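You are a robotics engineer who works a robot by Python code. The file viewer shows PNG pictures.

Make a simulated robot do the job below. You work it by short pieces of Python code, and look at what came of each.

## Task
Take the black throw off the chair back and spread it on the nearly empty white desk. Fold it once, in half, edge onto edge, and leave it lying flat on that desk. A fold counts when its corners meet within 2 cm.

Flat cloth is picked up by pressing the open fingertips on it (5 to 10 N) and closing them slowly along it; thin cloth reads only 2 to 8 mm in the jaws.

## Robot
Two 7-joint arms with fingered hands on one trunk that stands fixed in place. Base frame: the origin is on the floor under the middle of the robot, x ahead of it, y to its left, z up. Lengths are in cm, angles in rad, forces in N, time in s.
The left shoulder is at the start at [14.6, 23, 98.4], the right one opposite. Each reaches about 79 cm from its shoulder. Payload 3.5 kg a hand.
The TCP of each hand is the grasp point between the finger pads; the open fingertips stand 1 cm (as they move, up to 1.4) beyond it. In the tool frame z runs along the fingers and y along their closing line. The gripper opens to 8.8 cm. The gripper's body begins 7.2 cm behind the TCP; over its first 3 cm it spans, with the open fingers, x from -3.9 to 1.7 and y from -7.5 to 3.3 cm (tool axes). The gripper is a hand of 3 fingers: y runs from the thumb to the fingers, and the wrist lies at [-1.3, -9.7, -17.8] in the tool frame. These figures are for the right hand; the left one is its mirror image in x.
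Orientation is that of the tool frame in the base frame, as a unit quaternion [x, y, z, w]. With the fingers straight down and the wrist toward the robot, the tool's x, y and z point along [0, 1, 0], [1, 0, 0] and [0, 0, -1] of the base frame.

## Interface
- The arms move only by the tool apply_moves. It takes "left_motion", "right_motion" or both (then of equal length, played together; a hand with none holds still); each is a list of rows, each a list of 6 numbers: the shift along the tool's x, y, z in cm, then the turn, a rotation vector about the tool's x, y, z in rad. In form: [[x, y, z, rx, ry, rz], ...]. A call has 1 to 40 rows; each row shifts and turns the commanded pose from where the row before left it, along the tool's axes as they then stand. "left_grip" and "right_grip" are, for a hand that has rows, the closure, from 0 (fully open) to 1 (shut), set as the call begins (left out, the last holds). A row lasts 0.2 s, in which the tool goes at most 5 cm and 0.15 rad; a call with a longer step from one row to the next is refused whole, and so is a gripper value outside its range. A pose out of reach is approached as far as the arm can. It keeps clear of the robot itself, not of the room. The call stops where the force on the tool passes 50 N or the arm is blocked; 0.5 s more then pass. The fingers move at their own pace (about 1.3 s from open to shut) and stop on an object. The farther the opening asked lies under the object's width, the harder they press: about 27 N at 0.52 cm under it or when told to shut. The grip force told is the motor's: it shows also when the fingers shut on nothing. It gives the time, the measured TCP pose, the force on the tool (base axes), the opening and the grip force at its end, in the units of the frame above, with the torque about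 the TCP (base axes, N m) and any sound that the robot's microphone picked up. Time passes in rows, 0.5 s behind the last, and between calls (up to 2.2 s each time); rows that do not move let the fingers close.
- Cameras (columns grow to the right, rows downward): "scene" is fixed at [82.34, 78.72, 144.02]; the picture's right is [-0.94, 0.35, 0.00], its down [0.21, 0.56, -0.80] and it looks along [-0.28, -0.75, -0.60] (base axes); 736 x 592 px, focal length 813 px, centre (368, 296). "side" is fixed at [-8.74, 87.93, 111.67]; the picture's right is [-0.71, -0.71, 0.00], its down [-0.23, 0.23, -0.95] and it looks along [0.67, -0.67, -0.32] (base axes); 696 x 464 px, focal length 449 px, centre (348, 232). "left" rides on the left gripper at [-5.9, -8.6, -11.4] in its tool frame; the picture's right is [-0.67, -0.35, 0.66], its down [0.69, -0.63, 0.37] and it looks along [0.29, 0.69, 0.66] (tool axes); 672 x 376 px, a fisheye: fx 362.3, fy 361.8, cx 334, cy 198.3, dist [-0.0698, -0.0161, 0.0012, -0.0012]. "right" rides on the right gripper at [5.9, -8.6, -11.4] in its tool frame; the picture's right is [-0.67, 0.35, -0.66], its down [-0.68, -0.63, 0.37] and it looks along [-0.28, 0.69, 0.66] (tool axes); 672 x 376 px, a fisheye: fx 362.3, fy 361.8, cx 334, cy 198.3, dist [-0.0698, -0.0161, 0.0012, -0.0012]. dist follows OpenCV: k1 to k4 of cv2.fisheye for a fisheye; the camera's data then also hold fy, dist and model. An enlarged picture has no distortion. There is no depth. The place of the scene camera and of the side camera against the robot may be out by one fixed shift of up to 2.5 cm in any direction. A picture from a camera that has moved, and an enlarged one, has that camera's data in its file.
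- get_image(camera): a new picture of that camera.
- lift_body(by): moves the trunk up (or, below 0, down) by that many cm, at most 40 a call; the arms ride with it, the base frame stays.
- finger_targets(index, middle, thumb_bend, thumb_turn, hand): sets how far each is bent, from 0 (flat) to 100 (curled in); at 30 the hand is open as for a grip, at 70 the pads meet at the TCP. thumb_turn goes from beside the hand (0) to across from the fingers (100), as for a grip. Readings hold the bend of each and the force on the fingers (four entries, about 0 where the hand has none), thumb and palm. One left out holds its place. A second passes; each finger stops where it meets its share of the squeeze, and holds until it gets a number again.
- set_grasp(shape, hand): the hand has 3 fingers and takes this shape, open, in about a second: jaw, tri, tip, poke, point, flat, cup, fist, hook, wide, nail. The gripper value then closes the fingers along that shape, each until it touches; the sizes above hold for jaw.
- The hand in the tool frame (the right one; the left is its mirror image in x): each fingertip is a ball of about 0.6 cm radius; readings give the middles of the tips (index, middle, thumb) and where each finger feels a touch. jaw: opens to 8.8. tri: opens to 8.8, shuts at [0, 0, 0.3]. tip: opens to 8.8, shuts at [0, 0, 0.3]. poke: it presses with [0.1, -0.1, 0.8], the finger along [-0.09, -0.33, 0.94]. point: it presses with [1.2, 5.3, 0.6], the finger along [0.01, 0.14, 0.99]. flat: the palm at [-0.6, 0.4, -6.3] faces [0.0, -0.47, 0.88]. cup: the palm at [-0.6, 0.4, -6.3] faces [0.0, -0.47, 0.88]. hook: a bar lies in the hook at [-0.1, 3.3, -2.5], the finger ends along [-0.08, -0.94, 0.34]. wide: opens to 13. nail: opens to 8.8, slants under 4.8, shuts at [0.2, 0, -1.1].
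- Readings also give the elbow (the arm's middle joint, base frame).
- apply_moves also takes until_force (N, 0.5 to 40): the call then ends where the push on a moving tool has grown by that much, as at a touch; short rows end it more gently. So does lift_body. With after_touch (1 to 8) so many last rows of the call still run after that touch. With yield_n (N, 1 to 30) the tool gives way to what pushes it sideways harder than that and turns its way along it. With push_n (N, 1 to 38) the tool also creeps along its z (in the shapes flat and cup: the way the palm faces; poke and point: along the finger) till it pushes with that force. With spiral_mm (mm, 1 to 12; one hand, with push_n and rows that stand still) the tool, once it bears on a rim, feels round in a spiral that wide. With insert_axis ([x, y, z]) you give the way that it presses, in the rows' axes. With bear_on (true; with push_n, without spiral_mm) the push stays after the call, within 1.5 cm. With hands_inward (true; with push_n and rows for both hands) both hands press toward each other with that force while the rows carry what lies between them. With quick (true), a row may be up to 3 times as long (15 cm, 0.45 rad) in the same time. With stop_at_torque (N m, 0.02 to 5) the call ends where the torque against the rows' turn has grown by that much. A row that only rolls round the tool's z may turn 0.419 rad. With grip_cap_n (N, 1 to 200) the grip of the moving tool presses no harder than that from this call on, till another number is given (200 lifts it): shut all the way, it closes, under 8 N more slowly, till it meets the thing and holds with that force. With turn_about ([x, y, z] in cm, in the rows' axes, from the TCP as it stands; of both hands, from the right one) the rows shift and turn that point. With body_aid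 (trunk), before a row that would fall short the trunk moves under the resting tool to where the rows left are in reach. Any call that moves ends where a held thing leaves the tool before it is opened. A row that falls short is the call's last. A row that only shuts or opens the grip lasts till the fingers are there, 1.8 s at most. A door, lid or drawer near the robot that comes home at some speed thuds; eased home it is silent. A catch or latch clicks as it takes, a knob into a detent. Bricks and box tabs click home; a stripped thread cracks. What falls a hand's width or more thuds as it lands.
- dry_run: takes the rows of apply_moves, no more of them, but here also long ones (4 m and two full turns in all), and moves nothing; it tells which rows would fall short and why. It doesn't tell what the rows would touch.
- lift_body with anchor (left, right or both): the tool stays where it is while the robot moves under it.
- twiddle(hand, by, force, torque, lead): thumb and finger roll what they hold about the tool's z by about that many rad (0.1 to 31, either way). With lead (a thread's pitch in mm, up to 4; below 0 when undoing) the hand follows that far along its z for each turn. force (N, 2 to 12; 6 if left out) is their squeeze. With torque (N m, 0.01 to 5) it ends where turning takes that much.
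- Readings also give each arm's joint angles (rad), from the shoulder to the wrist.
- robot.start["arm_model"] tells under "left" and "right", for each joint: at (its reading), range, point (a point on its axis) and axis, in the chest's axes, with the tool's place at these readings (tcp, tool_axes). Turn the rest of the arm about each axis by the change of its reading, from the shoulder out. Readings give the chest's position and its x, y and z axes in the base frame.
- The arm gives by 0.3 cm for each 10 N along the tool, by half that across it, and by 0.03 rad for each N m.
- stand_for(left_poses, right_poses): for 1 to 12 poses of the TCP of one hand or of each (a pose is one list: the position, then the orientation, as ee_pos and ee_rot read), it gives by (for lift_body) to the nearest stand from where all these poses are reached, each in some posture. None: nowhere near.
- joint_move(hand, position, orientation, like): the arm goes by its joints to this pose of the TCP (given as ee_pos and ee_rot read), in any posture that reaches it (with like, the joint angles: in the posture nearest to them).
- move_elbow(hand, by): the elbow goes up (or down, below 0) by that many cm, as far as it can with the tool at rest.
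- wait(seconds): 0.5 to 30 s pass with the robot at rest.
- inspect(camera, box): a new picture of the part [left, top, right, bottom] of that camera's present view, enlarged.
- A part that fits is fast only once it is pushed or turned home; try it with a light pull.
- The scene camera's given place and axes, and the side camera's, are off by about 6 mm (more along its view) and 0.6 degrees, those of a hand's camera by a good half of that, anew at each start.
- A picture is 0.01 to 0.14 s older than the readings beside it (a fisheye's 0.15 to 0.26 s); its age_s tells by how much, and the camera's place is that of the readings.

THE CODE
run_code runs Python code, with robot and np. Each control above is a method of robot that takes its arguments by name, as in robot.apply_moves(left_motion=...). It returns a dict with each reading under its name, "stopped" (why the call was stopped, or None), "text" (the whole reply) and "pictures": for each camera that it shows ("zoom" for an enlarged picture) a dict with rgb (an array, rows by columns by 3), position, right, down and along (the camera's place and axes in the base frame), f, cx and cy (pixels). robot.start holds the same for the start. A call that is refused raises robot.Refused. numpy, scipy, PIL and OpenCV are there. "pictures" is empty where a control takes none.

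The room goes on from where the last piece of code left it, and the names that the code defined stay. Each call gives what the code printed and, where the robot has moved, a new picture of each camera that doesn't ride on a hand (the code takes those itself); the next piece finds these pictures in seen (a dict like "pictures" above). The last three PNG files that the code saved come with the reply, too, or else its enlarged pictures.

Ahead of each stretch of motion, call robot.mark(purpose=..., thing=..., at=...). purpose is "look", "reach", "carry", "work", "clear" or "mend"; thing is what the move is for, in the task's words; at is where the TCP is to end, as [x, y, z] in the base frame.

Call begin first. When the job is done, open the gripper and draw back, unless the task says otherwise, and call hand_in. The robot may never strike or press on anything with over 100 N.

Request:
begin()

```text
The code runs in /workdir/runs/start0.
time_s: 0.0
left_ee_pos: [44.88, 33.77, 116.63]
left_ee_rot: [0.707, 0.708, -0.001, 0.001]
left_ft_force: [-0.1, -0.2, -0.6]
left_torque: [-0.01, -0.03, -0.01]
left_grip_width: 8.78
left_grip_force: 0.0
left_shape: jaw
left_bend: [30.0, 30.0, 30.0, 97.0]
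left_finger forces: [0.1, 0.1, 0.1, 0.0, 0.1, 0.0]
left_fingertips: [[-0.5, 4.93, 0.2], [0.91, 4.97, 0.31], [0.03, -5.03, 0.17]]
left_joint angles: [2.435, 1.662, -0.901, 1.698, 2.868, -2.663, 1.775]
left_elbow: [24.47, 48.65, 111.48]
right_ee_pos: [49.33, -8.04, 108.51]
right_ee_rot: [0.706, 0.708, -0.001, 0.0]
right_ft_force: [-0.8, 0.1, -1.0]
right_torque: [-0.02, -0.01, -0.01]
right_grip_width: 8.75
right_grip_force: 0.1
right_shape: jaw
right_bend: [30.0, 30.0, 30.0, 97.0]
right_finger forces: [0.0, 0.0, 0.0, 0.0, 0.0, 0.1]
right_fingertips: [[0.54, 4.89, 0.25], [-0.9, 5.0, 0.32], [-0.03, -5.01, 0.04]]
right_joint angles: [2.709, 1.136, -1.429, 1.871, -2.03, 1.974, -2.473]
right_elbow: [32.15, -36.43, 118.92]
trunk travel left (down, up): [-6.9, 38.5]
chest position: [8.81, 0.08, 97.12]
chest axes: [[0.924, 0.0001, -0.3823], [-0.0004, 1.0, -0.0008], [0.3823, 0.0009, 0.924]]
at 0 s; pictures: scene, side
```

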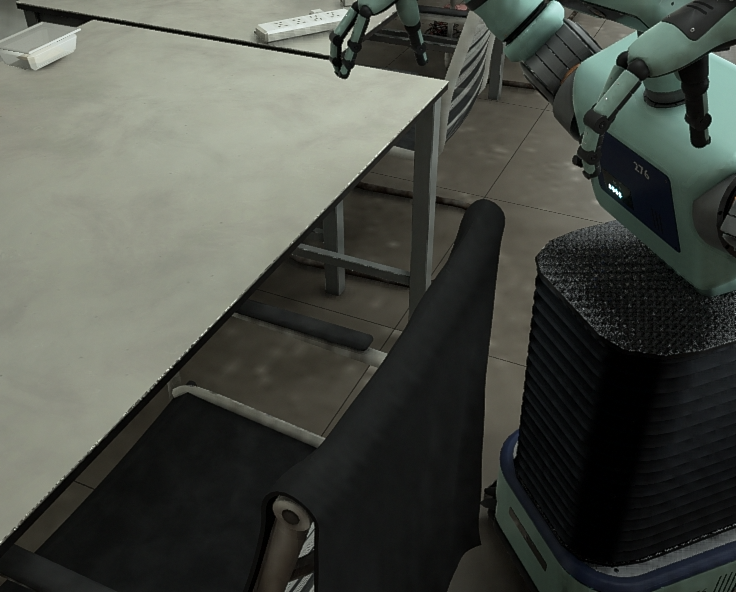

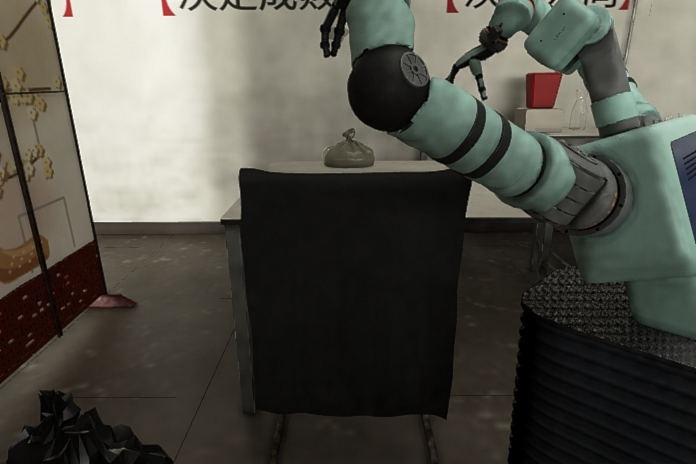

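```python
import json
from PIL import Image
s=robot.start
print(s.keys())
print(json.dumps(s['arm_model'],default=str)[:5000])
for k,p in s['pictures'].items():
    print(k,{a:b for a,b in p.items() if a!='rgb'})
L=robot.get_image(camera='left');R=robot.get_image(camera='right')
def save(rgb,name,gamma=1.0,scale=1):
    a=(255*(rgb/255.)**gamma).astype(np.uint8)
    im=Image.fromarray(a)
    if scale!=1: im=im.resize((int(im.width*scale),int(im.height*scale)),Image.LANCZOS)
    im.save(name)
for r in (L,R):
    for k,p in r['pictures'].items():
        print(k,{a:b for a,b in p.items() if a!='rgb'})
        save(p['rgb'],k+'.png',0.7,1.6)
save(s['pictures']['scene']['rgb'],'scene.png',0.55,1.6)
```

```text
dict_keys(['stopped', 'text', 'time_s', 'left_ee_pos', 'left_ee_rot', 'left_ft_force', 'left_torque', 'left_grip_width', 'left_grip_force', 'left_shape', 'left_bend', 'left_finger forces', 'left_fingertips', 'left_joint angles', 'left_elbow', 'right_ee_pos', 'right_ee_rot', 'right_ft_force', 'right_torque', 'right_grip_width', 'right_grip_force', 'right_shape', 'right_bend', 'right_finger forces', 'right_fingertips', 'right_joint angles', 'right_elbow', 'trunk travel left (down, up)', 'chest position', 'chest axes', 'pictures', 'arm_model'])
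{"left": {"at": [2.43508, 1.66243, -0.90129, 1.69768, 2.86688, -2.6639, 1.7757], "range": [[-1.15192, 2.96706], [-0.40143, 2.56563], [-2.56563, 2.56563], [0.03491, 2.51327], [-2.86234, 2.86234], [-2.86234, 2.86234], [-3.00197, 3.00197]], "point": [[3.54, 17.22, 0.01], [4.82, 22.92, 3.37], [6.01, 30.94, 7.35], [8.86, 48.37, 19.23], [9.3, 45.66, 28.42], [9.4, 34.85, 44.58], [14.15, 34.86, 41.8]], "axis": [[0.0016, -0.9551, -0.2962], [-0.7633, -0.1926, 0.6167], [-0.1321, -0.8879, -0.4408], [0.991, -0.1084, -0.0788], [-0.0053, 0.556, -0.8312], [-0.86, 0.1748, -0.4794], [-0.8632, -0.0012, 0.5049]], "slides": [false, false, false, false, false, false, false], "tcp": [25.2, 33.6, 31.91], "tool_axes": [[-0.0015, 1.0, -0.0002], [0.9227, 0.0015, 0.3856], [0.3856, 0.0003, -0.9227]]}, "right": {"at": [2.70805, 1.13603, -1.42995, 1.87134, -2.03034, 1.97309, -2.47243], "range": [[-1.15192, 2.96706], [-0.40143, 2.56563], [-2.56563, 2.56563], [0.03491, 2.51327], [-2.86234, 2.86234], [-2.86234, 2.86234], [-3.00197, 3.00197]], "point": [[3.55, -17.38, -0.01], [4.38, -23.0, 3.61], [6.89, -27.78, 10.85], [13.27, -36.5, 29.18], [15.0, -28.39, 34.01], [16.72, -9.59, 38.65], [21.46, -9.58, 35.87]], "axis": [[-0.001, -0.9556, 0.2948], [0.9093, -0.1236, -0.3975], [0.2783, -0.5296, 0.8013], [-0.9437, 0.0044, 0.3307], [0.0883, 0.967, 0.2389], [0.1592, 0.6796, -0.7161], [0.8628, 0.0012, -0.5055]], "slides": [false, false, false, false, false, false, false], "tcp": [32.5, -8.3, 25.97], "tool_axes": [[-0.0012, 1.0, 0.0003], [0.923, 0.001, 0.3849], [0.3849, 0.0008, -0.923]]}}
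scene {'position': array([ 82.34,  78.72, 144.02]), 'right': array([-0.9355,  0.3534,  0.    ]), 'down': array([ 0.2106,  0.5575, -0.803 ]), 'along': array([-0.2838, -0.7512, -0.596 ]), 'f': 813.3, 'cx': 368.0, 'cy': 296.0, 'age_s': 0.046}
right {'position': array([ 40.74,  -2.22, 119.94]), 'right': array([ 0.3505, -0.6693,  0.6551]), 'down': array([-0.6287, -0.6866, -0.365 ]), 'along': array([ 0.6941, -0.284 , -0.6614]), 'f': 362.3, 'cx': 334.0, 'cy': 198.3, 'fy': 361.8, 'dist': array([-0.0698, -0.0161,  0.0012, -0.0012]), 'model': 'fisheye', 'age_s': 0.218}
left {'position': array([ 36.33,  27.84, 127.96]), 'right': array([-0.3471, -0.671 , -0.6552]), 'down': array([-0.6301,  0.6844, -0.367 ]), 'along': array([ 0.6947,  0.2855, -0.6603]), 'f': 362.3, 'cx': 334.0, 'cy': 198.3, 'fy': 361.8, 'dist': array([-0.0698, -0.0161,  0.0012, -0.0012]), 'model': 'fisheye', 'age_s': 0.181}
side {'position': array([ -8.74,  87.93, 111.67]), 'right': array([-0.7079, -0.7063,  0.    ]), 'down': array([-0.2251,  0.2256, -0.9479]), 'along': array([ 0.6695, -0.671 , -0.3187]), 'f': 448.6, 'cx': 348.0, 'cy': 232.0, 'age_s': 0.034}
left {'position': array([ 36.33,  27.84, 127.96]), 'right': array([-0.3471, -0.671 , -0.6552]), 'down': array([-0.6301,  0.6844, -0.367 ]), 'along': array([ 0.6947,  0.2855, -0.6603]), 'f': 362.3, 'cx': 334.0, 'cy': 198.3, 'fy': 361.8, 'dist': array([-0.0698, -0.0161,  0.0012, -0.0012]), 'model': 'fisheye', 'age_s': 0.181}
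right {'position': array([ 40.74,  -2.22, 119.94]), 'right': array([ 0.3505, -0.6693,  0.6551]), 'down': array([-0.6287, -0.6866, -0.365 ]), 'along': array([ 0.6941, -0.284 , -0.6614]), 'f': 362.3, 'cx': 334.0, 'cy': 198.3, 'fy': 361.8, 'dist': array([-0.0698, -0.0161,  0.0012, -0.0012]), 'model': 'fisheye', 'age_s': 0.218}
at 0 s; pictures: left.png, right.png, scene.png
```

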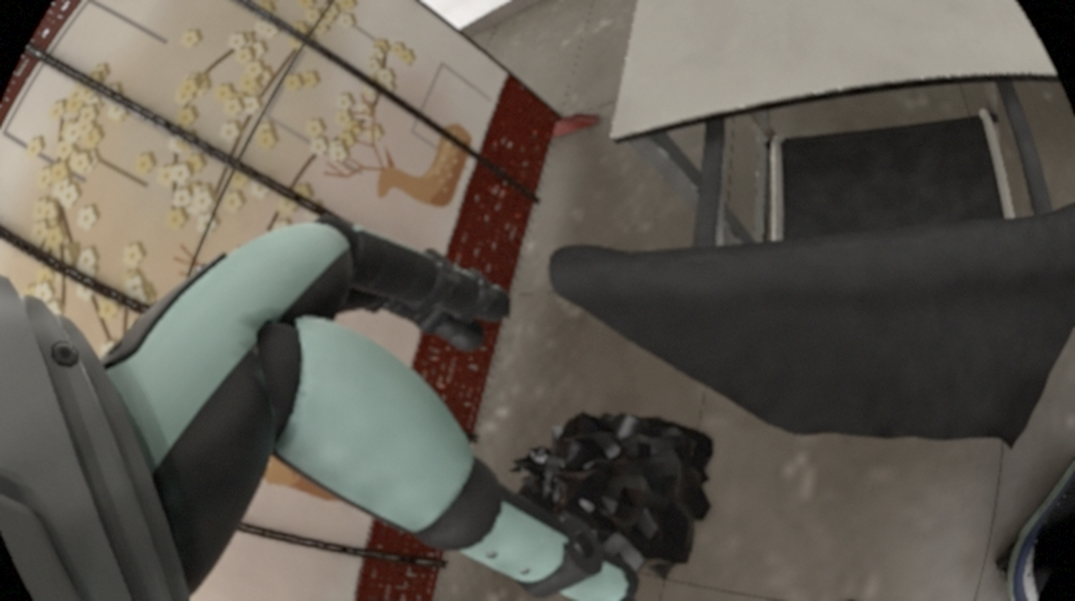

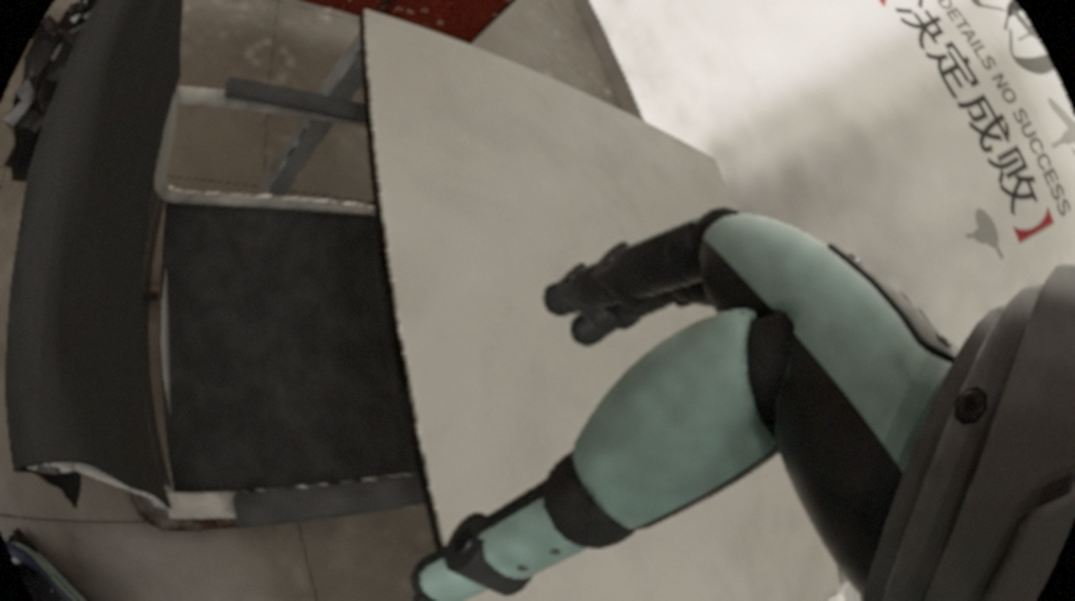

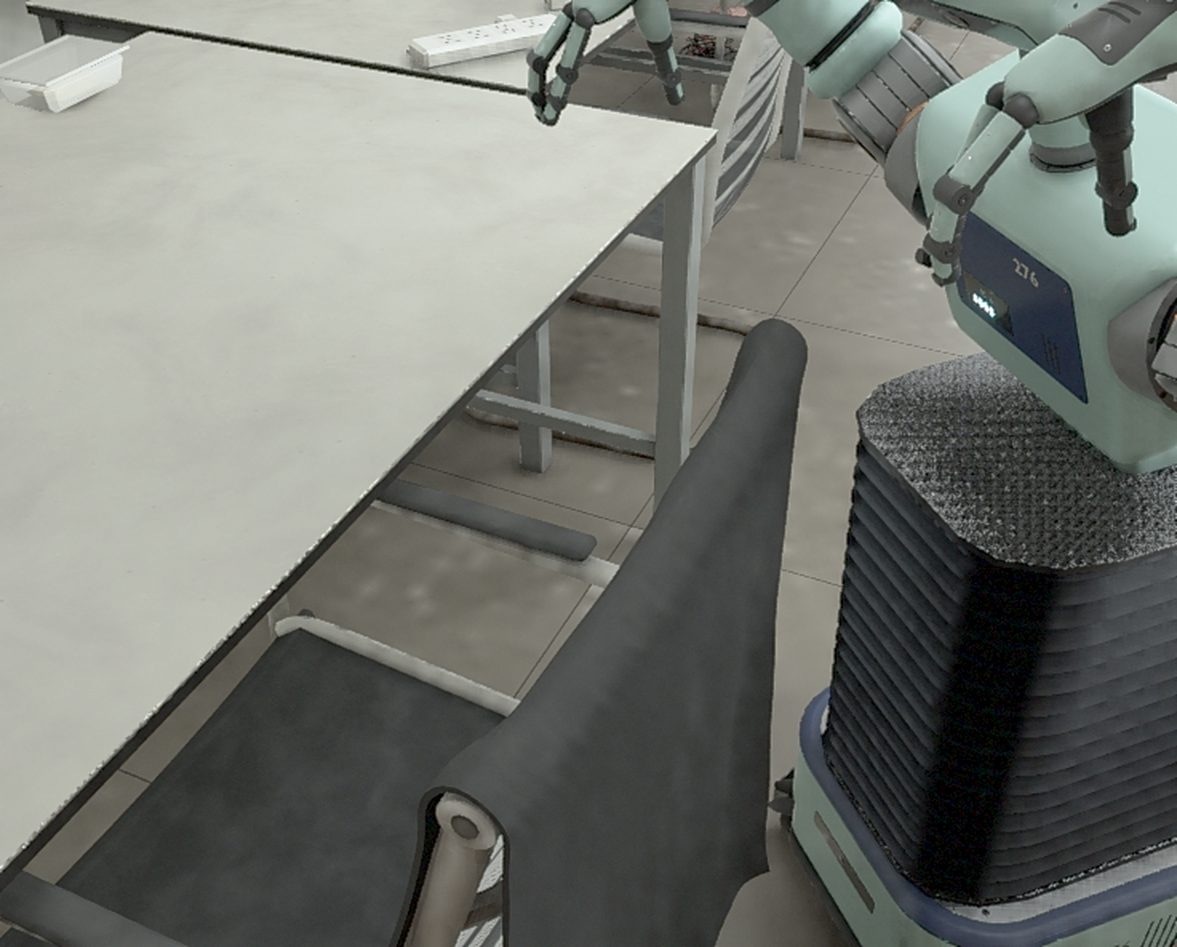

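```python
import cv2
from scipy.spatial.transform import Rotation as Rot
def ray(p,u,v):
    if p.get('model')=='fisheye':
        K=np.array([[p['f'],0,p['cx']],[0,p['fy'],p['cy']],[0,0,1.]])
        xd=(u-p['cx'])/p['f']; yd=(v-p['cy'])/p['fy']; td=np.hypot(xd,yd); th=td
        k=p['dist']
        for i in range(30):
            f=th*(1+k[0]*th**2+k[1]*th**4+k[2]*th**6+k[3]*th**8)-td
            df=1+3*k[0]*th**2+5*k[1]*th**4+7*k[2]*th**6+9*k[3]*th**8
            th-=f/df
        d=np.array([xd/td*np.sin(th),yd/td*np.sin(th),np.cos(th)])
    else:
        d=np.array([(u-p['cx'])/p['f'],(v-p['cy'])/p['f'],1.])
    w=d[0]*np.array(p['right'])+d[1]*np.array(p['down'])+d[2]*np.array(p['along'])
    return np.array(p['position'],float),w/np.linalg.norm(w)
def proj(p,X):
    X=np.array(X,float)-p['position']
    d=np.array([X@p['right'],X@p['down'],X@p['along']])
    if p.get('model')=='fisheye':
        r=np.hypot(d[0],d[1]); th=np.arctan2(r,d[2]);k=p['dist']
        td=th*(1+k[0]*th**2+k[1]*th**4+k[2]*th**6+k[3]*th**8)
        return np.array([p['cx']+p['f']*td*d[0]/r,p['cy']+p['fy']*td*d[1]/r])
    return np.array([p['cx']+p['f']*d[0]/d[2],p['cy']+p['f']*d[1]/d[2]])
def tri(*rays):
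    A=np.zeros((3,3));b=np.zeros(3)
    for o,d in rays:
        M=np.eye(3)-np.outer(d,d);A+=M;b+=M@o
    X=np.linalg.solve(A,b)
    return X.round(1),[round(float(np.linalg.norm(np.cross(X-o,d))),2) for o,d in rays]
def onz(r,z):
    o,d=r; return o+d*(z-o[2])/d[2]
S0=s['pictures']['scene'];D0=s['pictures']['side'];L0=L['pictures']['left'];R0=R['pictures']['right']
print('rail left end',tri(ray(S0,288,500),ray(D0,241,170),ray(L0,552/1.6,262/1.6)))
print('rail right end',tri(ray(S0,487,205),ray(D0,470,175),ray(R0,25/1.6,466/1.6)))
print('desk corner left',tri(ray(D0,221,218),ray(L0,612/1.6,138/1.6),ray(R0,364/1.6,10/1.6)))
print('hem right',tri(ray(S0,479,545),ray(D0,447,419),ray(L0,1012/1.6,446/1.6),ray(R0,77/1.6,505/1.6)))
print('hem left',tri(ray(D0,256,411),ray(L0,785/1.6,430/1.6)))
for z in (72,74,75,76):
    print(z,[onz(ray(S0,*q),z).round(1) for q in [(448,83),(0,545),(92,21),(35,69)]],onz(ray(R0,713/1.6,157/1.6),z).round(1),onz(ray(R0,364/1.6,10/1.6),z).round(1))
def zoom(cam,box,name=None,gamma=0.6):
    z=robot.inspect(camera=cam,box=list(box))['pictures']['zoom']
    save(z['rgb'],name or 'z.png',gamma); return z
z1=zoom('side',(200,130,500,440),'z1.png',0.5)
z2=zoom('right',(0,200,200,376),'z2.png',0.6)
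z3=zoom('scene',(220,440,380,592),'z3.png',0.5)
print(z1['rgb'].shape,z2['rgb'].shape,z3['rgb'].shape)
```

```text
rail left end (array([73.8, 37.9, 94.3]), [0.46, 0.71, 0.86])
rail right end (array([38.9,  3.8, 93.6]), [0.67, 0.58, 0.31])
desk corner left (array([108.4,  24.7,  73.7]), [0.77, 0.71, 0.14])
hem right (array([37.8,  8.1, 33.4]), [1.26, 0.79, 1.08, 0.95])
hem left (array([72.4, 38.4, 33. ]), [0.66, 0.66])
72 [array([  1.9, -82.3,  72. ]), array([99.8, 15.4, 72. ]), array([  74. , -156.5,   72. ]), array([  90.2, -124.9,   72. ])] [183.4 -45.3  72. ] [111.1  25.7  72. ]
74 [array([  4.1, -77.8,  74. ]), array([99.3, 17.1, 74. ]), array([  74.2, -149.9,   74. ]), array([  90. , -119.3,   74. ])] [177.5 -43.5  74. ] [108.2  24.5  74. ]
75 [array([  5.2, -75.6,  75. ]), array([99.1, 18. , 75. ]), array([  74.4, -146.7,   75. ]), array([  89.8, -116.4,   75. ])] [174.5 -42.6  75. ] [106.7  23.9  75. ]
76 [array([  6.3, -73.4,  76. ]), array([98.8, 18.9, 76. ]), array([  74.5, -143.4,   76. ]), array([  89.7, -113.6,   76. ])] [171.5 -41.7  76. ] [105.2  23.3  76. ]
(464, 696, 3) (672, 672, 3) (592, 736, 3)
at 0 s; pictures: z1.png, z2.png, z3.png
```

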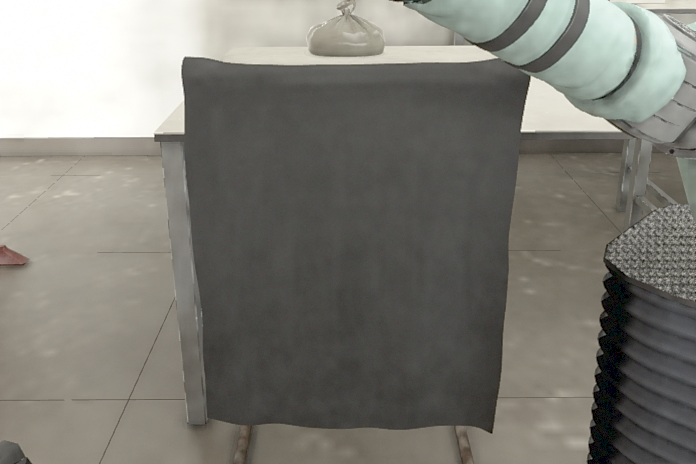

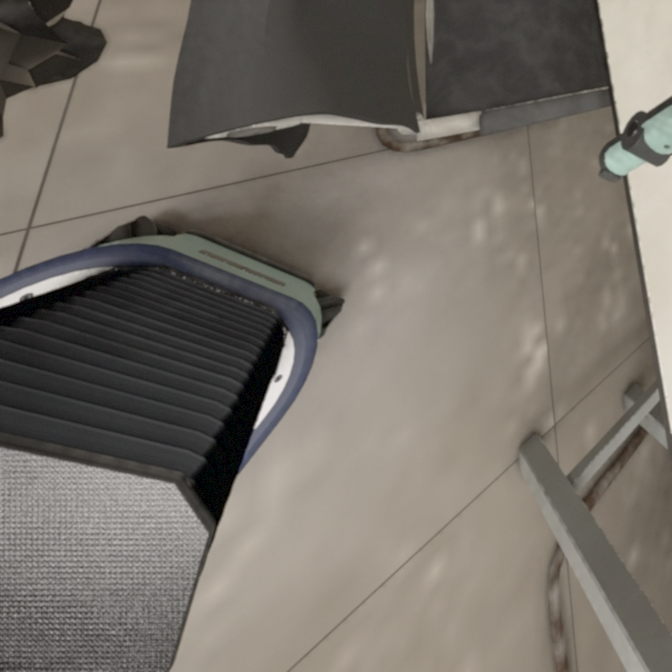

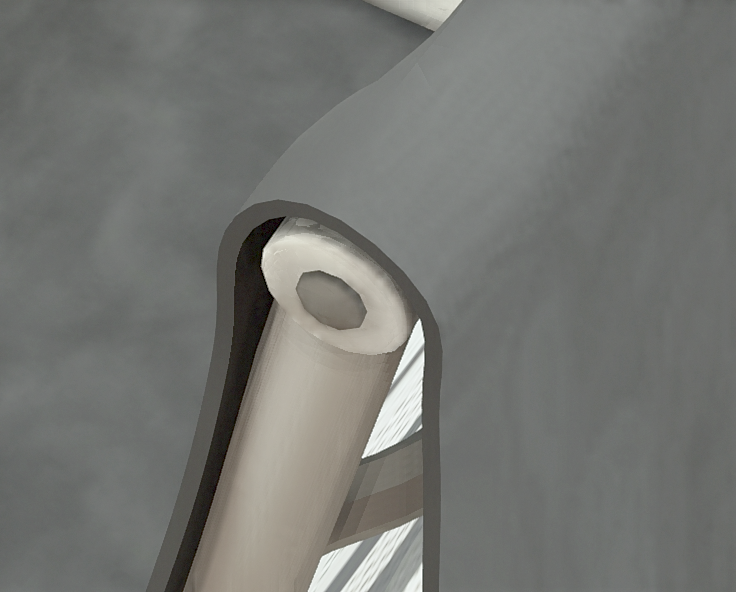

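```python
EA=np.array([0.713,0.701,0]);EA/=np.linalg.norm(EA);EB=np.array([EA[1],-EA[0],0]);EZ=np.array([0,0,1.])
def ab(X): X=np.array(X,float);return np.array([X@EA,X@EB,X[2]]).round(1)
def W(a,b,z): return a*EA+b*EB+z*EZ
def ona(r,a):
    o,d=r; return o+d*(a-o@EA)/(d@EA)
def onb(r,b):
    o,d=r; return o+d*(b-o@EB)/(d@EB)
for q in [(168,146),(205,138),(260,125),(300,116),(360,122),(416,132),(292,157),(308,124)]:
    r=ray(z2,*q); print(q,[ab(ona(r,a)) for a in (30,31,32)])
print('cam',ab(R0['position']),ab(L0['position']),ab(S0['position']),ab(D0['position']))
z4=zoom('right',(0,270,130,340),'z4.png',0.6)
z5=zoom('right',(50,20,200,330),'z5.png',0.6)
z6=zoom('scene',(120,380,420,592),'z6.png',0.45)
def quat(zdir,ydir):
    z=np.array(zdir,float);z/=np.linalg.norm(z);y=np.array(ydir,float);y-=z*(y@z);y/=np.linalg.norm(y);x=np.cross(y,z)
    return Rot.from_matrix(np.c_[x,y,z]).as_quat()
def tilted(head,tilt):
    h=np.array([np.cos(head),np.sin(head),0]);return quat(-EZ*np.cos(tilt)+h*np.sin(tilt),h*np.cos(tilt)+EZ*np.sin(tilt))
r=robot.stand_for(right_poses=[list(W(-5,95,75))+list(tilted(-np.pi/4,0))]);print(r)
```

```text
(168, 146) [array([30. , 24.8, 97.6]), array([31. , 22.7, 88.7]), array([32. , 20.5, 79.7])]
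(205, 138) [array([30. , 25.7, 98.4]), array([31. , 24. , 89.8]), array([32. , 22.2, 81.2])]
(260, 125) [array([ 30. ,  27.2, 100. ]), array([31. , 26.1, 92. ]), array([32. , 24.9, 84. ])]
(300, 116) [array([ 30. ,  28.3, 101. ]), array([31. , 27.6, 93.4]), array([32. , 26.9, 85.8])]
(360, 122) [array([30. , 29.9, 95.3]), array([31. , 29.8, 85.5]), array([32. , 29.8, 75.7])]
(416, 132) [array([30. , 33.8, 77.5]), array([31. , 35.3, 60.5]), array([32. , 36.8, 43.5])]
(292, 157) [array([30. , 25.7, 75.4]), array([31. , 23.9, 57.7]), array([32. , 22.1, 39.9])]
(308, 124) [array([30. , 28.3, 98. ]), array([31. , 27.6, 89.2]), array([32. , 26.8, 80.4])]
cam [ 27.5  30.1 119.9] [ 45.4   5.6 128. ] [113.9   1.6 144. ] [ 55.4 -68.8 111.7]
{'stopped': None, 'text': 'by: None', 'by': None, 'pictures': {}}
at 0 s; pictures: scene, side, z4.png, z5.png, z6.png
```

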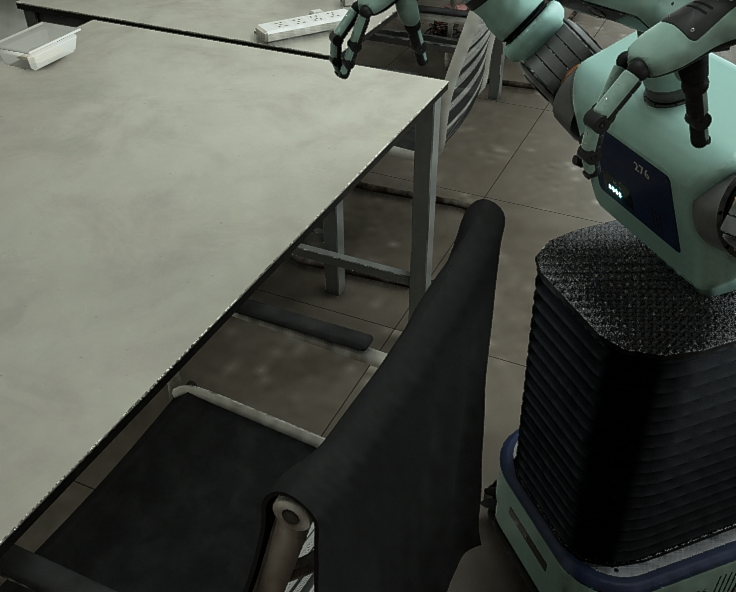

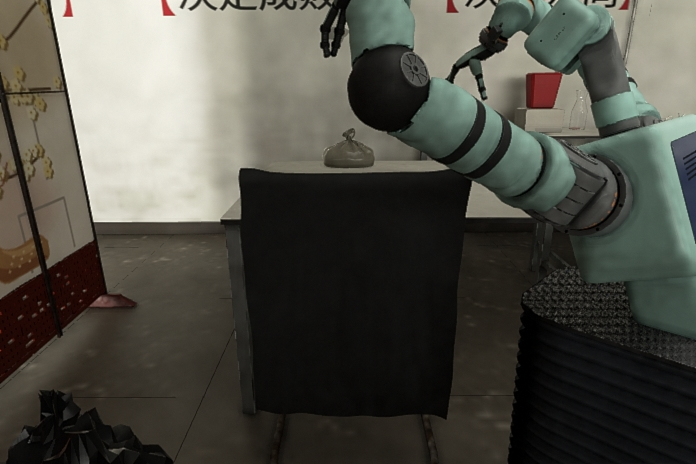

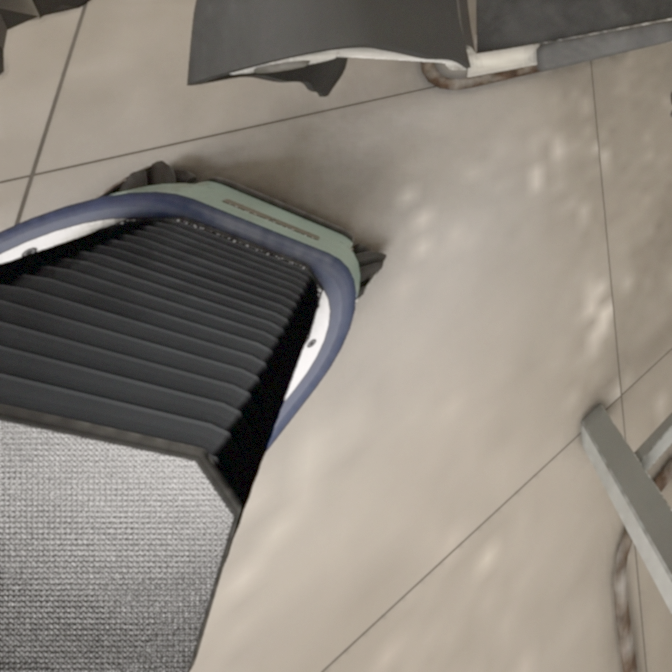

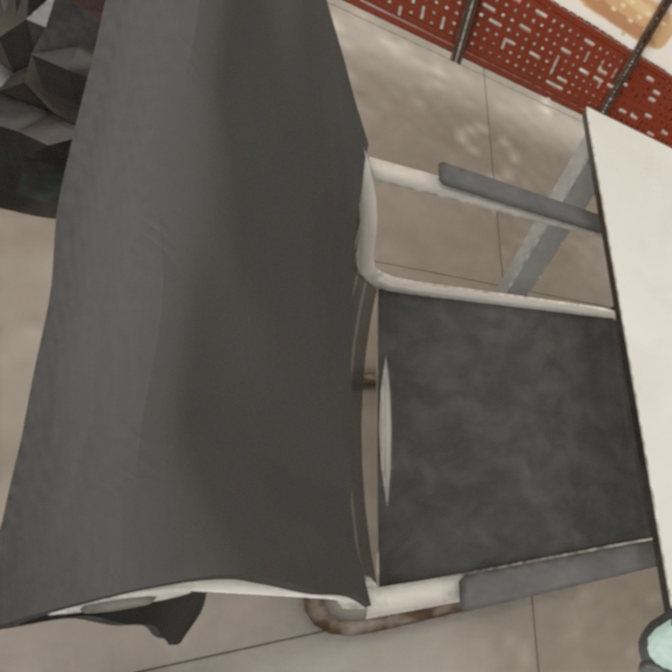

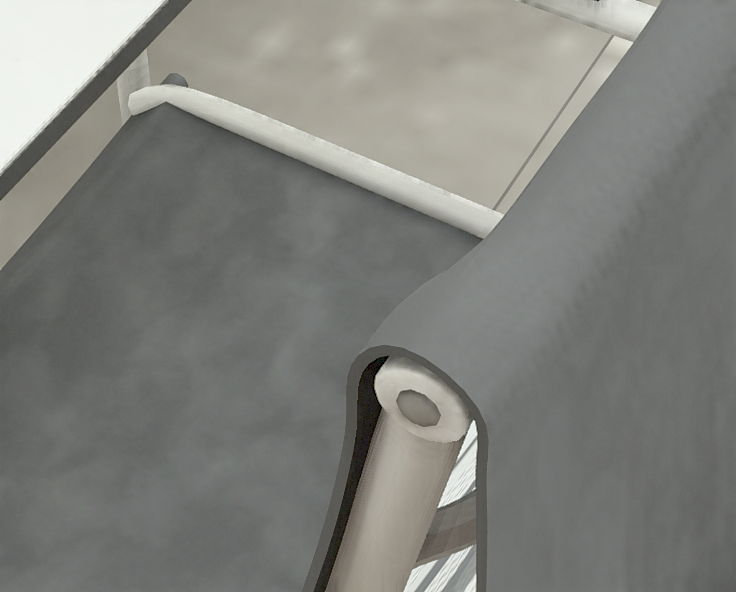

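```python
r=ray(z5,366,150); print([ab(ona(r,a)) for a in (76,77,78,79,80)])
r=ray(z5,369,606); print([ab(ona(r,a)) for a in (30,30.5,31,31.5)])
import time
SH={'left':np.array([14.6,23,98.4]),'right':np.array([14.6,-23,98.4])}
def reach_ok(hand,pos,q):
    r=robot.stand_for(**{hand+'_poses':[list(map(float,pos))+list(map(float,q))]}); return r['by']
t=time.time()
for hand,a in (('right',-5),('left',27)):
  for tilt in (0,0.4,0.8):
    out=[]
    for b in (range(84,112,3) if hand=='right' else range(54,80,3)):
        out.append((b,reach_ok(hand,W(a,b,75),tilted(-np.pi/4,tilt))))
    print(hand,tilt,out,time.time()-t)
```

```text
[array([76. , 33.7, 70.4]), array([77. , 33.8, 69.4]), array([78. , 33.9, 68.4]), array([79. , 33.9, 67.4]), array([80. , 34. , 66.3])]
[array([30. , 34.2, 75.7]), array([30.5, 35. , 66.9]), array([31. , 35.8, 58. ]), array([31.5, 36.7, 49.2])]
right 0 [(84, 0.0), (87, 0.0), (90, 0.0), (93, None), (96, None), (99, None), (102, None), (105, None), (108, None), (111, None)] 1.7059695720672607
right 0.4 [(84, 0.0), (87, 0.0), (90, 0.0), (93, 0.0), (96, 0.0), (99, None), (102, None), (105, None), (108, None), (111, None)] 3.3606057167053223
right 0.8 [(84, 0.0), (87, 0.0), (90, 0.0), (93, 0.0), (96, 0.0), (99, None), (102, None), (105, None), (108, None), (111, None)] 5.119998931884766
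left 0 [(54, 0.0), (57, 0.0), (60, None), (63, None), (66, None), (69, None), (72, None), (75, None), (78, None)] 6.742112398147583
left 0.4 [(54, 0.0), (57, 0.0), (60, 0.0), (63, 0.0), (66, None), (69, None), (72, None), (75, None), (78, None)] 8.23214602470398
left 0.8 [(54, 0.0), (57, 0.0), (60, 0.0), (63, 0.0), (66, 0.0), (69, None), (72, None), (75, None), (78, None)] 9.893019437789917
at 0 s; pictures: scene, side
```

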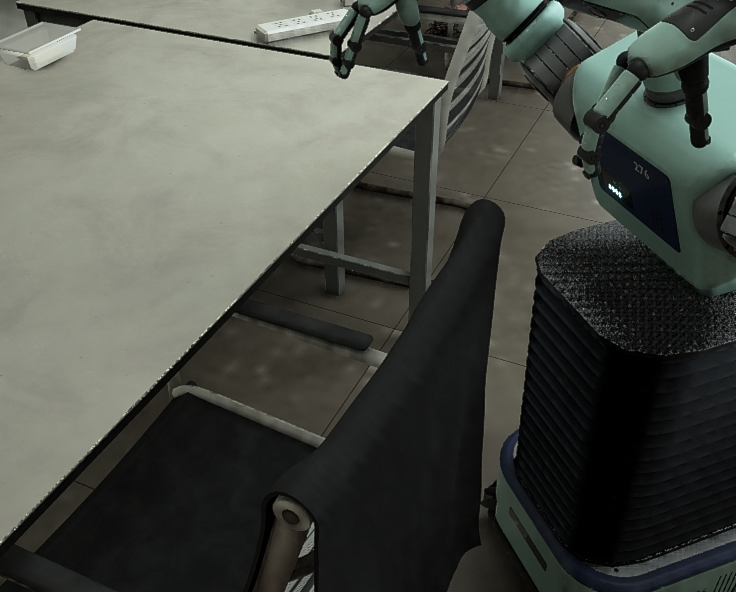

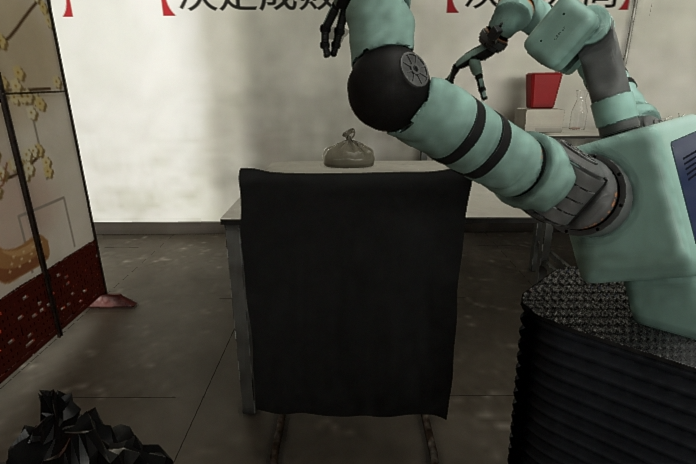

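```python
AM=s['arm_model']
def fk(hand,q,chest=None):
    m=AM[hand]; 
    cp,ca=chest if chest is not None else (np.array(s['chest position']),np.array(s['chest axes']).T)
    Rm=np.eye(3);t=np.zeros(3);pts=[];axs=[]
    for i in range(7):
        p=np.array(m['point'][i]);a=np.array(m['axis'][i]);a=a/np.linalg.norm(a)
        pts.append(Rm@p+t);axs.append(Rm@a)
        Ri=Rot.from_rotvec(a*(q[i]-m['at'][i])).as_matrix()
        t=Rm@(p-Ri@p)+t;Rm=Rm@Ri
    tcp=Rm@np.array(m['tcp'])+t; T=Rm@np.array(m['tool_axes']).T
    return ca@tcp+cp,ca@T,np.array(pts)@ca.T+cp,np.array(axs)@ca.T
for h in ('left','right'):
    p,T,pts,axs=fk(h,s[h+'_joint angles']);print(h,p.round(1),s[h+'_ee_pos']);print(pts.round(1))
    for q4 in (0.035,0.2,0.4,0.6,0.8):
        q=list(s[h+'_joint angles']);q[3]=q4
        p,T,pts,axs=fk(h,q);print(q4,np.linalg.norm(pts[5]-pts[1]).round(1),end='; ')
    print()
for hand,a,bs in (('right',-5.7,np.arange(90,94,0.5)),):
    print([(b,reach_ok(hand,W(a,b,75),tilted(-np.pi/4,0))) for b in bs])
print([(x,reach_ok('left',[x,23,75],tilted(0,0))) for x in np.arange(78,88,1.)])
for z in (60,50,40,30,20): print(z,[(x,reach_ok('left',[x,23,z],tilted(0,0))) for x in np.arange(40,85,5.)])
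for z in (110,130,150,170): print(z,[(x,reach_ok('left',[x,23,z],tilted(0,1.0))) for x in np.arange(60,95,4.)])
import shutil;print(shutil.which('gcc'),shutil.which('cc'));import os;print(os.cpu_count())
```

```text
left [ 44.3  33.7 116.9] [44.88, 33.77, 116.63]
[[ 12.1  17.3  95.8]
 [ 14.5  23.   98.4]
 [ 17.2  31.  101.6]
 [ 24.3  48.5 111.5]
 [ 28.3  45.8 119.8]
 [ 34.5  34.9 134.7]
 [ 37.8  34.9 130.3]]
0.035 58.8; 0.2 59.0; 0.4 58.7; 0.6 57.8; 0.8 56.3; 
right [ 48.7  -8.2 108.8] [49.33, -8.04, 108.51]
[[ 12.1 -17.3  95.8]
 [ 14.2 -22.9  98.8]
 [ 19.3 -27.7 104.5]
 [ 32.2 -36.4 119.1]
 [ 35.7 -28.3 122.9]
 [ 39.   -9.5 126.5]
 [ 42.3  -9.5 122.1]]
0.035 58.8; 0.2 59.0; 0.4 58.7; 0.6 57.8; 0.8 56.3; 
[(np.float64(90.0), 0.0), (np.float64(90.5), 0.0), (np.float64(91.0), 0.0), (np.float64(91.5), 0.0), (np.float64(92.0), None), (np.float64(92.5), None), (np.float64(93.0), None), (np.float64(93.5), None)]
[(np.float64(78.0), 0.0), (np.float64(79.0), 0.0), (np.float64(80.0), 0.0), (np.float64(81.0), None), (np.float64(82.0), None), (np.float64(83.0), None), (np.float64(84.0), None), (np.float64(85.0), None), (np.float64(86.0), None), (np.float64(87.0), None)]
60 [(np.float64(40.0), 0.0), (np.float64(45.0), 0.0), (np.float64(50.0), 0.0), (np.float64(55.0), 0.0), (np.float64(60.0), 0.0), (np.float64(65.0), 0.0), (np.float64(70.0), 0.0), (np.float64(75.0), 0.0), (np.float64(80.0), None)]
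50 [(np.float64(40.0), 0.0), (np.float64(45.0), 0.0), (np.float64(50.0), 0.0), (np.float64(55.0), 0.0), (np.float64(60.0), 0.0), (np.float64(65.0), 0.0), (np.float64(70.0), 0.0), (np.float64(75.0), None), (np.float64(80.0), None)]
40 [(np.float64(40.0), 0.0), (np.float64(45.0), 0.0), (np.float64(50.0), 0.0), (np.float64(55.0), 0.0), (np.float64(60.0), 0.0), (np.float64(65.0), None), (np.float64(70.0), None), (np.float64(75.0), None), (np.float64(80.0), None)]
30 [(np.float64(40.0), 0.0), (np.float64(45.0), 0.0), (np.float64(50.0), None), (np.float64(55.0), None), (np.float64(60.0), None), (np.float64(65.0), None), (np.float64(70.0), None), (np.float64(75.0), None), (np.float64(80.0), None)]
20 [(np.float64(40.0), None), (np.float64(45.0), None), (np.float64(50.0), None), (np.float64(55.0), None), (np.float64(60.0), None), (np.float64(65.0), None), (np.float64(70.0), None), (np.float64(75.0), None), (np.float64(80.0), None)]
110 [(np.float64(60.0), 0.0), (np.float64(64.0), 0.0), (np.float64(68.0), 0.0), (np.float64(72.0), 0.0), (np.float64(76.0), 0.0), (np.float64(80.0), 0.0), (np.float64(84.0), 0.0), (np.float64(88.0), 0.0), (np.float64(92.0), None)]
130 [(np.float64(60.0), 0.0), (np.float64(64.0), 0.0), (np.float64(68.0), 0.0), (np.float64(72.0), 10.0), (np.float64(76.0), 10.0), (np.float64(80.0), 10.0), (np.float64(84.0), None), (np.float64(88.0), None), (np.float64(92.0), None)]
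150 [(np.float64(60.0), 20.0), (np.float64(64.0), 30.0), (np.float64(68.0), 30.0), (np.float64(72.0), 30.0), (np.float64(76.0), 30.0), (np.float64(80.0), None), (np.float64(84.0), None), (np.float64(88.0), None), (np.float64(92.0), None)]
170 [(np.float64(60.0), 30.0), (np.float64(64.0), None), (np.float64(68.0), None), (np.float64(72.0), None), (np.float64(76.0), None), (np.float64(80.0), None), (np.float64(84.0), None), (np.float64(88.0), None), (np.float64(92.0), None)]
None None
2
at 0 s; pictures: scene, side
```

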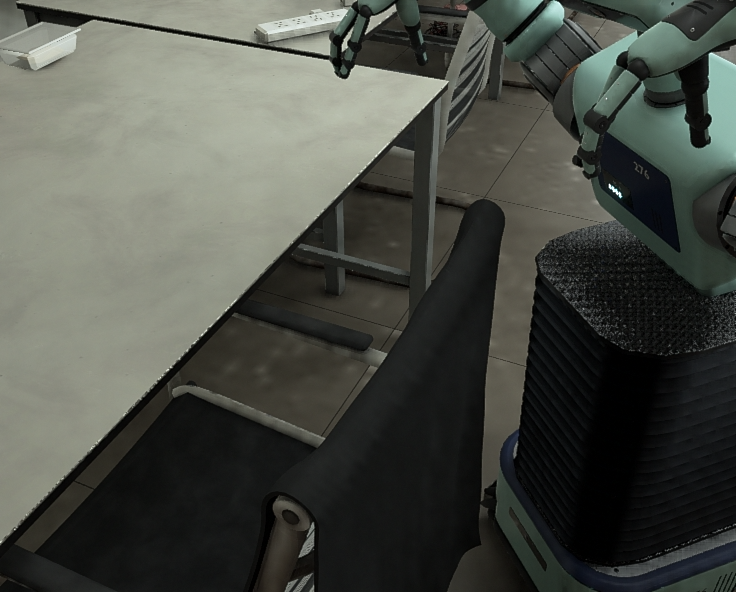

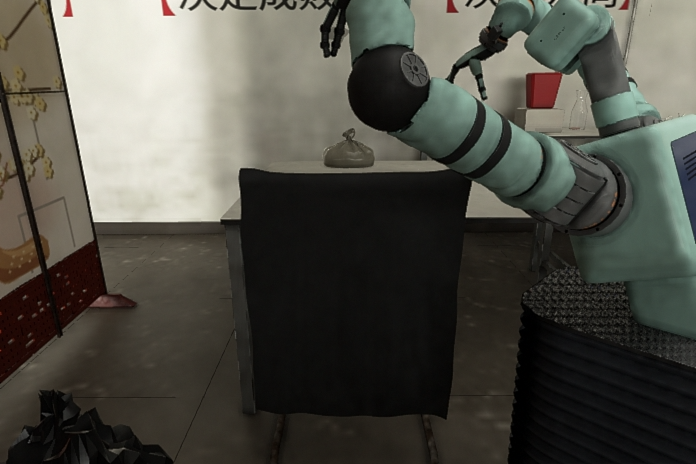

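```python
state=dict(s)
def pose(hand): return np.array(state[hand+'_ee_pos'],float),Rot.from_quat(state[hand+'_ee_rot'])
def rows_from(p0,R0_,poses):
    rows=[];p=np.array(p0,float);Rr=R0_
    for (p1,R1) in poses:
        rows.append([float(v) for v in np.r_[Rr.inv().apply(np.array(p1)-p),(Rr.inv()*R1).as_rotvec()]])
        p=np.array(p1,float);Rr=R1
    return rows
def RT(head,tilt): return Rot.from_quat(tilted(head,tilt))
for b in (92,94,96,98,100,103,106):
    p0,Rr=pose('right')
    rows=rows_from(p0,Rr,[(W(-5.7,70,95),RT(-np.pi/4,0)),(W(-5.7,b,75),RT(-np.pi/4,0))])
    r=robot.dry_run(right_motion=rows);print(b,r['text'])
print(r.keys())
```

```text
92 every row is in reach
right fingertips at the last pose, as now bent (base frame): [[64.0, -72.9, 74.8], [63.1, -73.9, 74.7], [56.7, -66.2, 74.9]]
94 every row is in reach
right fingertips at the last pose, as now bent (base frame): [[65.4, -74.3, 74.8], [64.5, -75.4, 74.7], [58.1, -67.6, 74.9]]
96 right hand would fall short: row 2 (row 2: joint 7 at its end (1 is at the shoulder); short by 2.3 cm and 0.0 rad; the last pose is in reach with the trunk moved by -5.0 cm; with body_aid the robot looks for a place from which the rows are in reach)
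right fingertips at the last pose, as now bent (base frame): [[66.8, -75.7, 74.8], [65.9, -76.8, 74.7], [59.5, -69.1, 74.9]]
98 right hand would fall short: row 2 (row 2: joint 7 at its end (1 is at the shoulder); short by 4.9 cm and 0.0 rad; no clear posture reaches the last pose from here; it does with the tool turned by [-0.367, -0.367, 0.0] rad about the base axes; with body_aid the robot looks for a place from which the rows are in reach)
right fingertips at the last pose, as now bent (base frame): [[68.2, -77.2, 74.8], [67.3, -78.2, 74.7], [60.9, -70.5, 74.9]]
100 right hand would fall short: row 2 (row 2: joint 7 at its end (1 is at the shoulder); short by 7.0 cm and 0.0 rad; no clear posture reaches the last pose from here; with body_aid the robot looks for a place from which the rows are in reach)
right fingertips at the last pose, as now bent (base frame): [[69.6, -78.6, 74.8], [68.7, -79.6, 74.7], [62.3, -71.9, 74.9]]
103 right hand would fall short: row 2 (row 2: joint 7 at its end (1 is at the shoulder); short by 10.7 cm and 0.0 rad; no clear posture reaches the last pose from here; with body_aid the robot looks for a place from which the rows are in reach)
right fingertips at the last pose, as now bent (base frame): [[71.7, -80.7, 74.8], [70.8, -81.8, 74.7], [64.4, -74.1, 74.9]]
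106 right hand would fall short: row 2 (row 2: joint 7 at its end (1 is at the shoulder); short by 14.0 cm and 0.0 rad; no clear posture reaches the last pose from here; with body_aid the robot looks for a place from which the rows are in reach)
right fingertips at the last pose, as now bent (base frame): [[73.8, -82.9, 74.8], [72.9, -83.9, 74.7], [66.5, -76.2, 74.9]]
dict_keys(['stopped', 'text', 'right hand would fall short', 'right fingertips at the last pose, as now bent (base frame)', 'pictures'])
at 0 s; pictures: scene, side
```

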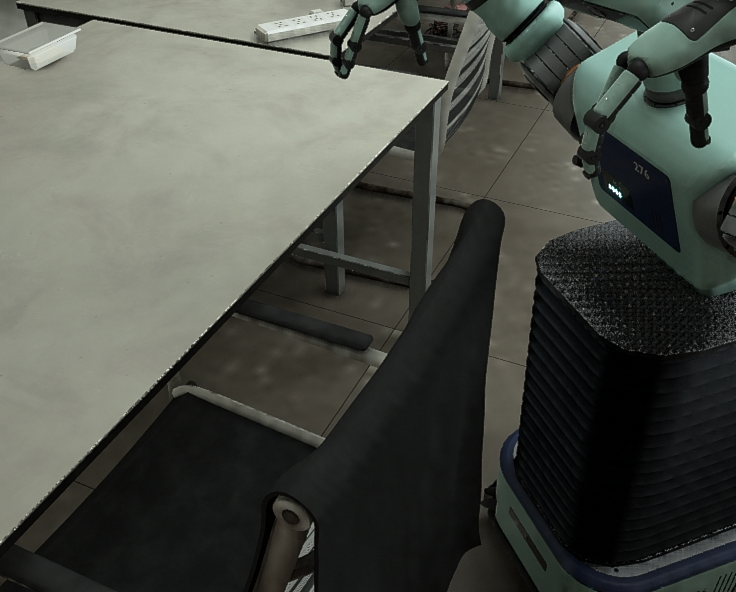

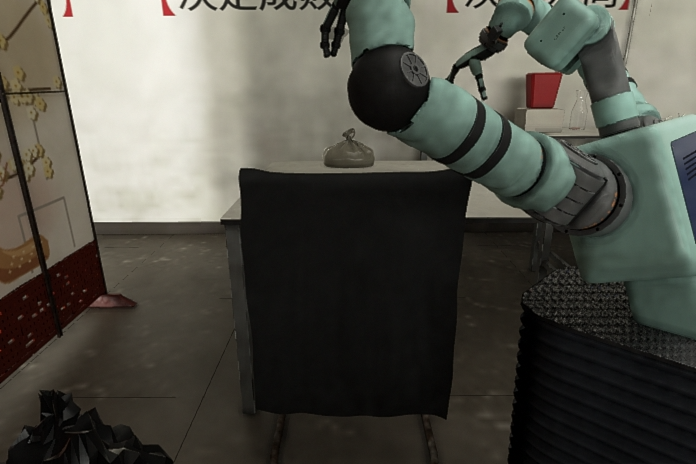

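```python
import re
def dr(hand,poses):
    p0,Rr=pose(hand)
    r=robot.dry_run(**{hand+'_motion':rows_from(p0,Rr,poses)})
    return r['text'].split('\n')[0]
def short(t):
    if t.startswith('every'): return 'OK'
    m=re.search(r'trunk moved by (-?[\d.]+)',t)
    if m: return 'T'+m.group(1)
    if 'no clear posture' in t: return 'no'
    return 'post'
t=time.time()
for head,name in ((-np.pi/4,'b'),(0,'x'),(-np.pi/2,'-y')):
  for tilt in (0,0.5,0.8):
    out=[]
    for d in range(66,86,2):
        P=np.array([14.3,-22.9,75])+d*np.array([np.cos(head),np.sin(head),0])
        P1=P.copy();P1[:2]-=15*np.array([np.cos(head),np.sin(head)]);P1[2]=95
        out.append((d,short(dr('right',[(P1,RT(head,tilt)),(P,RT(head,tilt))]))))
        if out[-1][1]=='no':break
    print(name,tilt,out,round(time.time()-t))
```

```text
b 0 [(66, 'OK'), (68, 'OK'), (70, 'T-5.0'), (72, 'no')] 2
b 0.5 [(66, 'post'), (68, 'post'), (70, 'OK'), (72, 'OK'), (74, 'OK'), (76, 'T-5.0'), (78, 'T-5.0'), (80, 'no')] 6
b 0.8 [(66, 'post'), (68, 'post'), (70, 'post'), (72, 'post'), (74, 'post'), (76, 'post'), (78, 'T-5.0'), (80, 'T-5.0'), (82, 'no')] 11
x 0 [(66, 'OK'), (68, 'OK'), (70, 'T-5.0'), (72, 'T-5.0'), (74, 'no')] 13
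x 0.5 [(66, 'post'), (68, 'post'), (70, 'post'), (72, 'OK'), (74, 'OK'), (76, 'T-5.0'), (78, 'T-5.0'), (80, 'no')] 16
x 0.8 [(66, 'post'), (68, 'post'), (70, 'post'), (72, 'post'), (74, 'post'), (76, 'post'), (78, 'T-5.0'), (80, 'T-5.0'), (82, 'no')] 20
-y 0 [(66, 'post'), (68, 'post'), (70, 'no')] 21
-y 0.5 [(66, 'post'), (68, 'post'), (70, 'post'), (72, 'post'), (74, 'post'), (76, 'post'), (78, 'no')] 26
-y 0.8 [(66, 'post'), (68, 'post'), (70, 'post'), (72, 'post'), (74, 'post'), (76, 'post'), (78, 'T-5.0'), (80, 'no')] 31
at 0 s; pictures: scene, side
```

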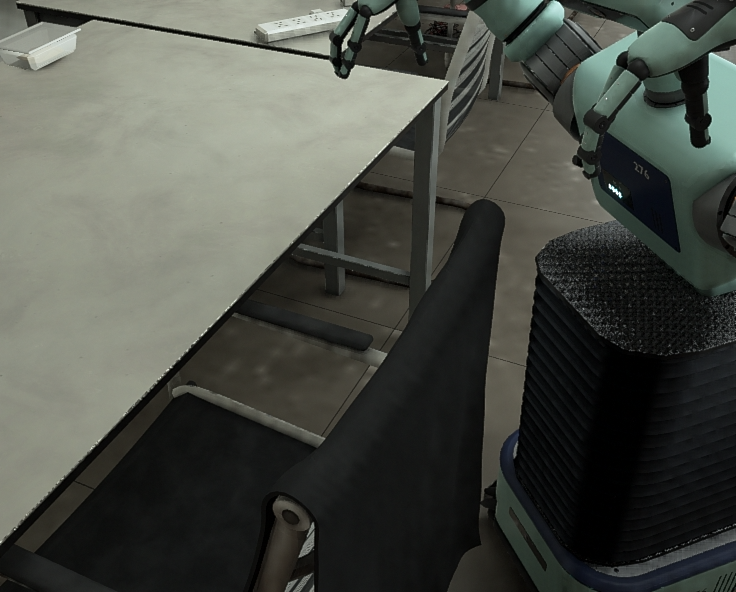

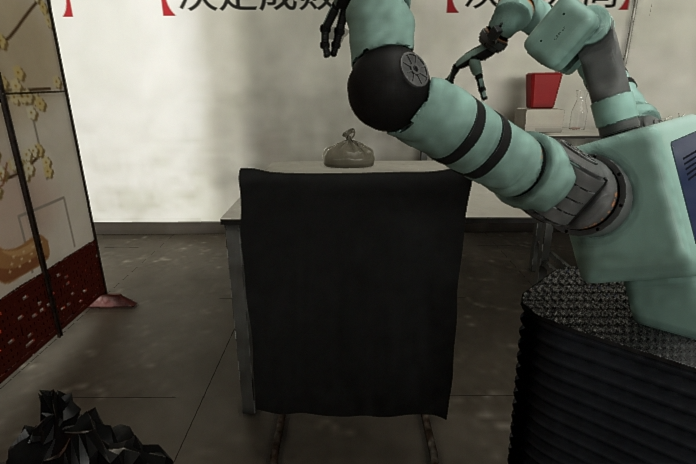

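```python
z7=zoom('right',(75,285,125,335),'z7.png',0.6)
z8=zoom('scene',(400,420,560,592),'z8.png',0.45)
z9=zoom('left',(330,60,672,300),'z9.png',0.6)
print('col',tri(ray(S0,613,352),ray(D0,523,292)))
for z in (60,65,70): print(z,[onz(ray(S0,*q),z).round(1) for q in [(537,258),(613,352),(552,238),(660,355)]])
print('arm R rear', tri(ray(S0,370,343),ray(z5,462,590)))
print('seat', tri(ray(S0,190,394),ray(L0,980/1.6,115/1.6)))
```

```text
col (array([21.9, 12.1, 73.8]), [1.0, 1.0])
60 [array([  8.9, -27.2,  60. ]), array([11.2,  0.5, 60. ]), array([  2.7, -32.2,  60. ]), array([ 4.7,  3.7, 60. ])]
65 [array([ 13.3, -20.9,  65. ]), array([15.5,  5.2, 65. ]), array([  7.5, -25.6,  65. ]), array([ 9.3,  8.2, 65. ])]
70 [array([ 17.7, -14.6,  70. ]), array([19.7,  9.8, 70. ]), array([ 12.2, -19. ,  70. ]), array([14. , 12.7, 70. ])]
arm R rear (array([50.2, -8.1, 67. ]), [0.89, 0.89])
seat (array([ 75.4, -25.6,  50.1]), [0.78, 0.78])
at 0 s; pictures: z7.png, z8.png, z9.png
```

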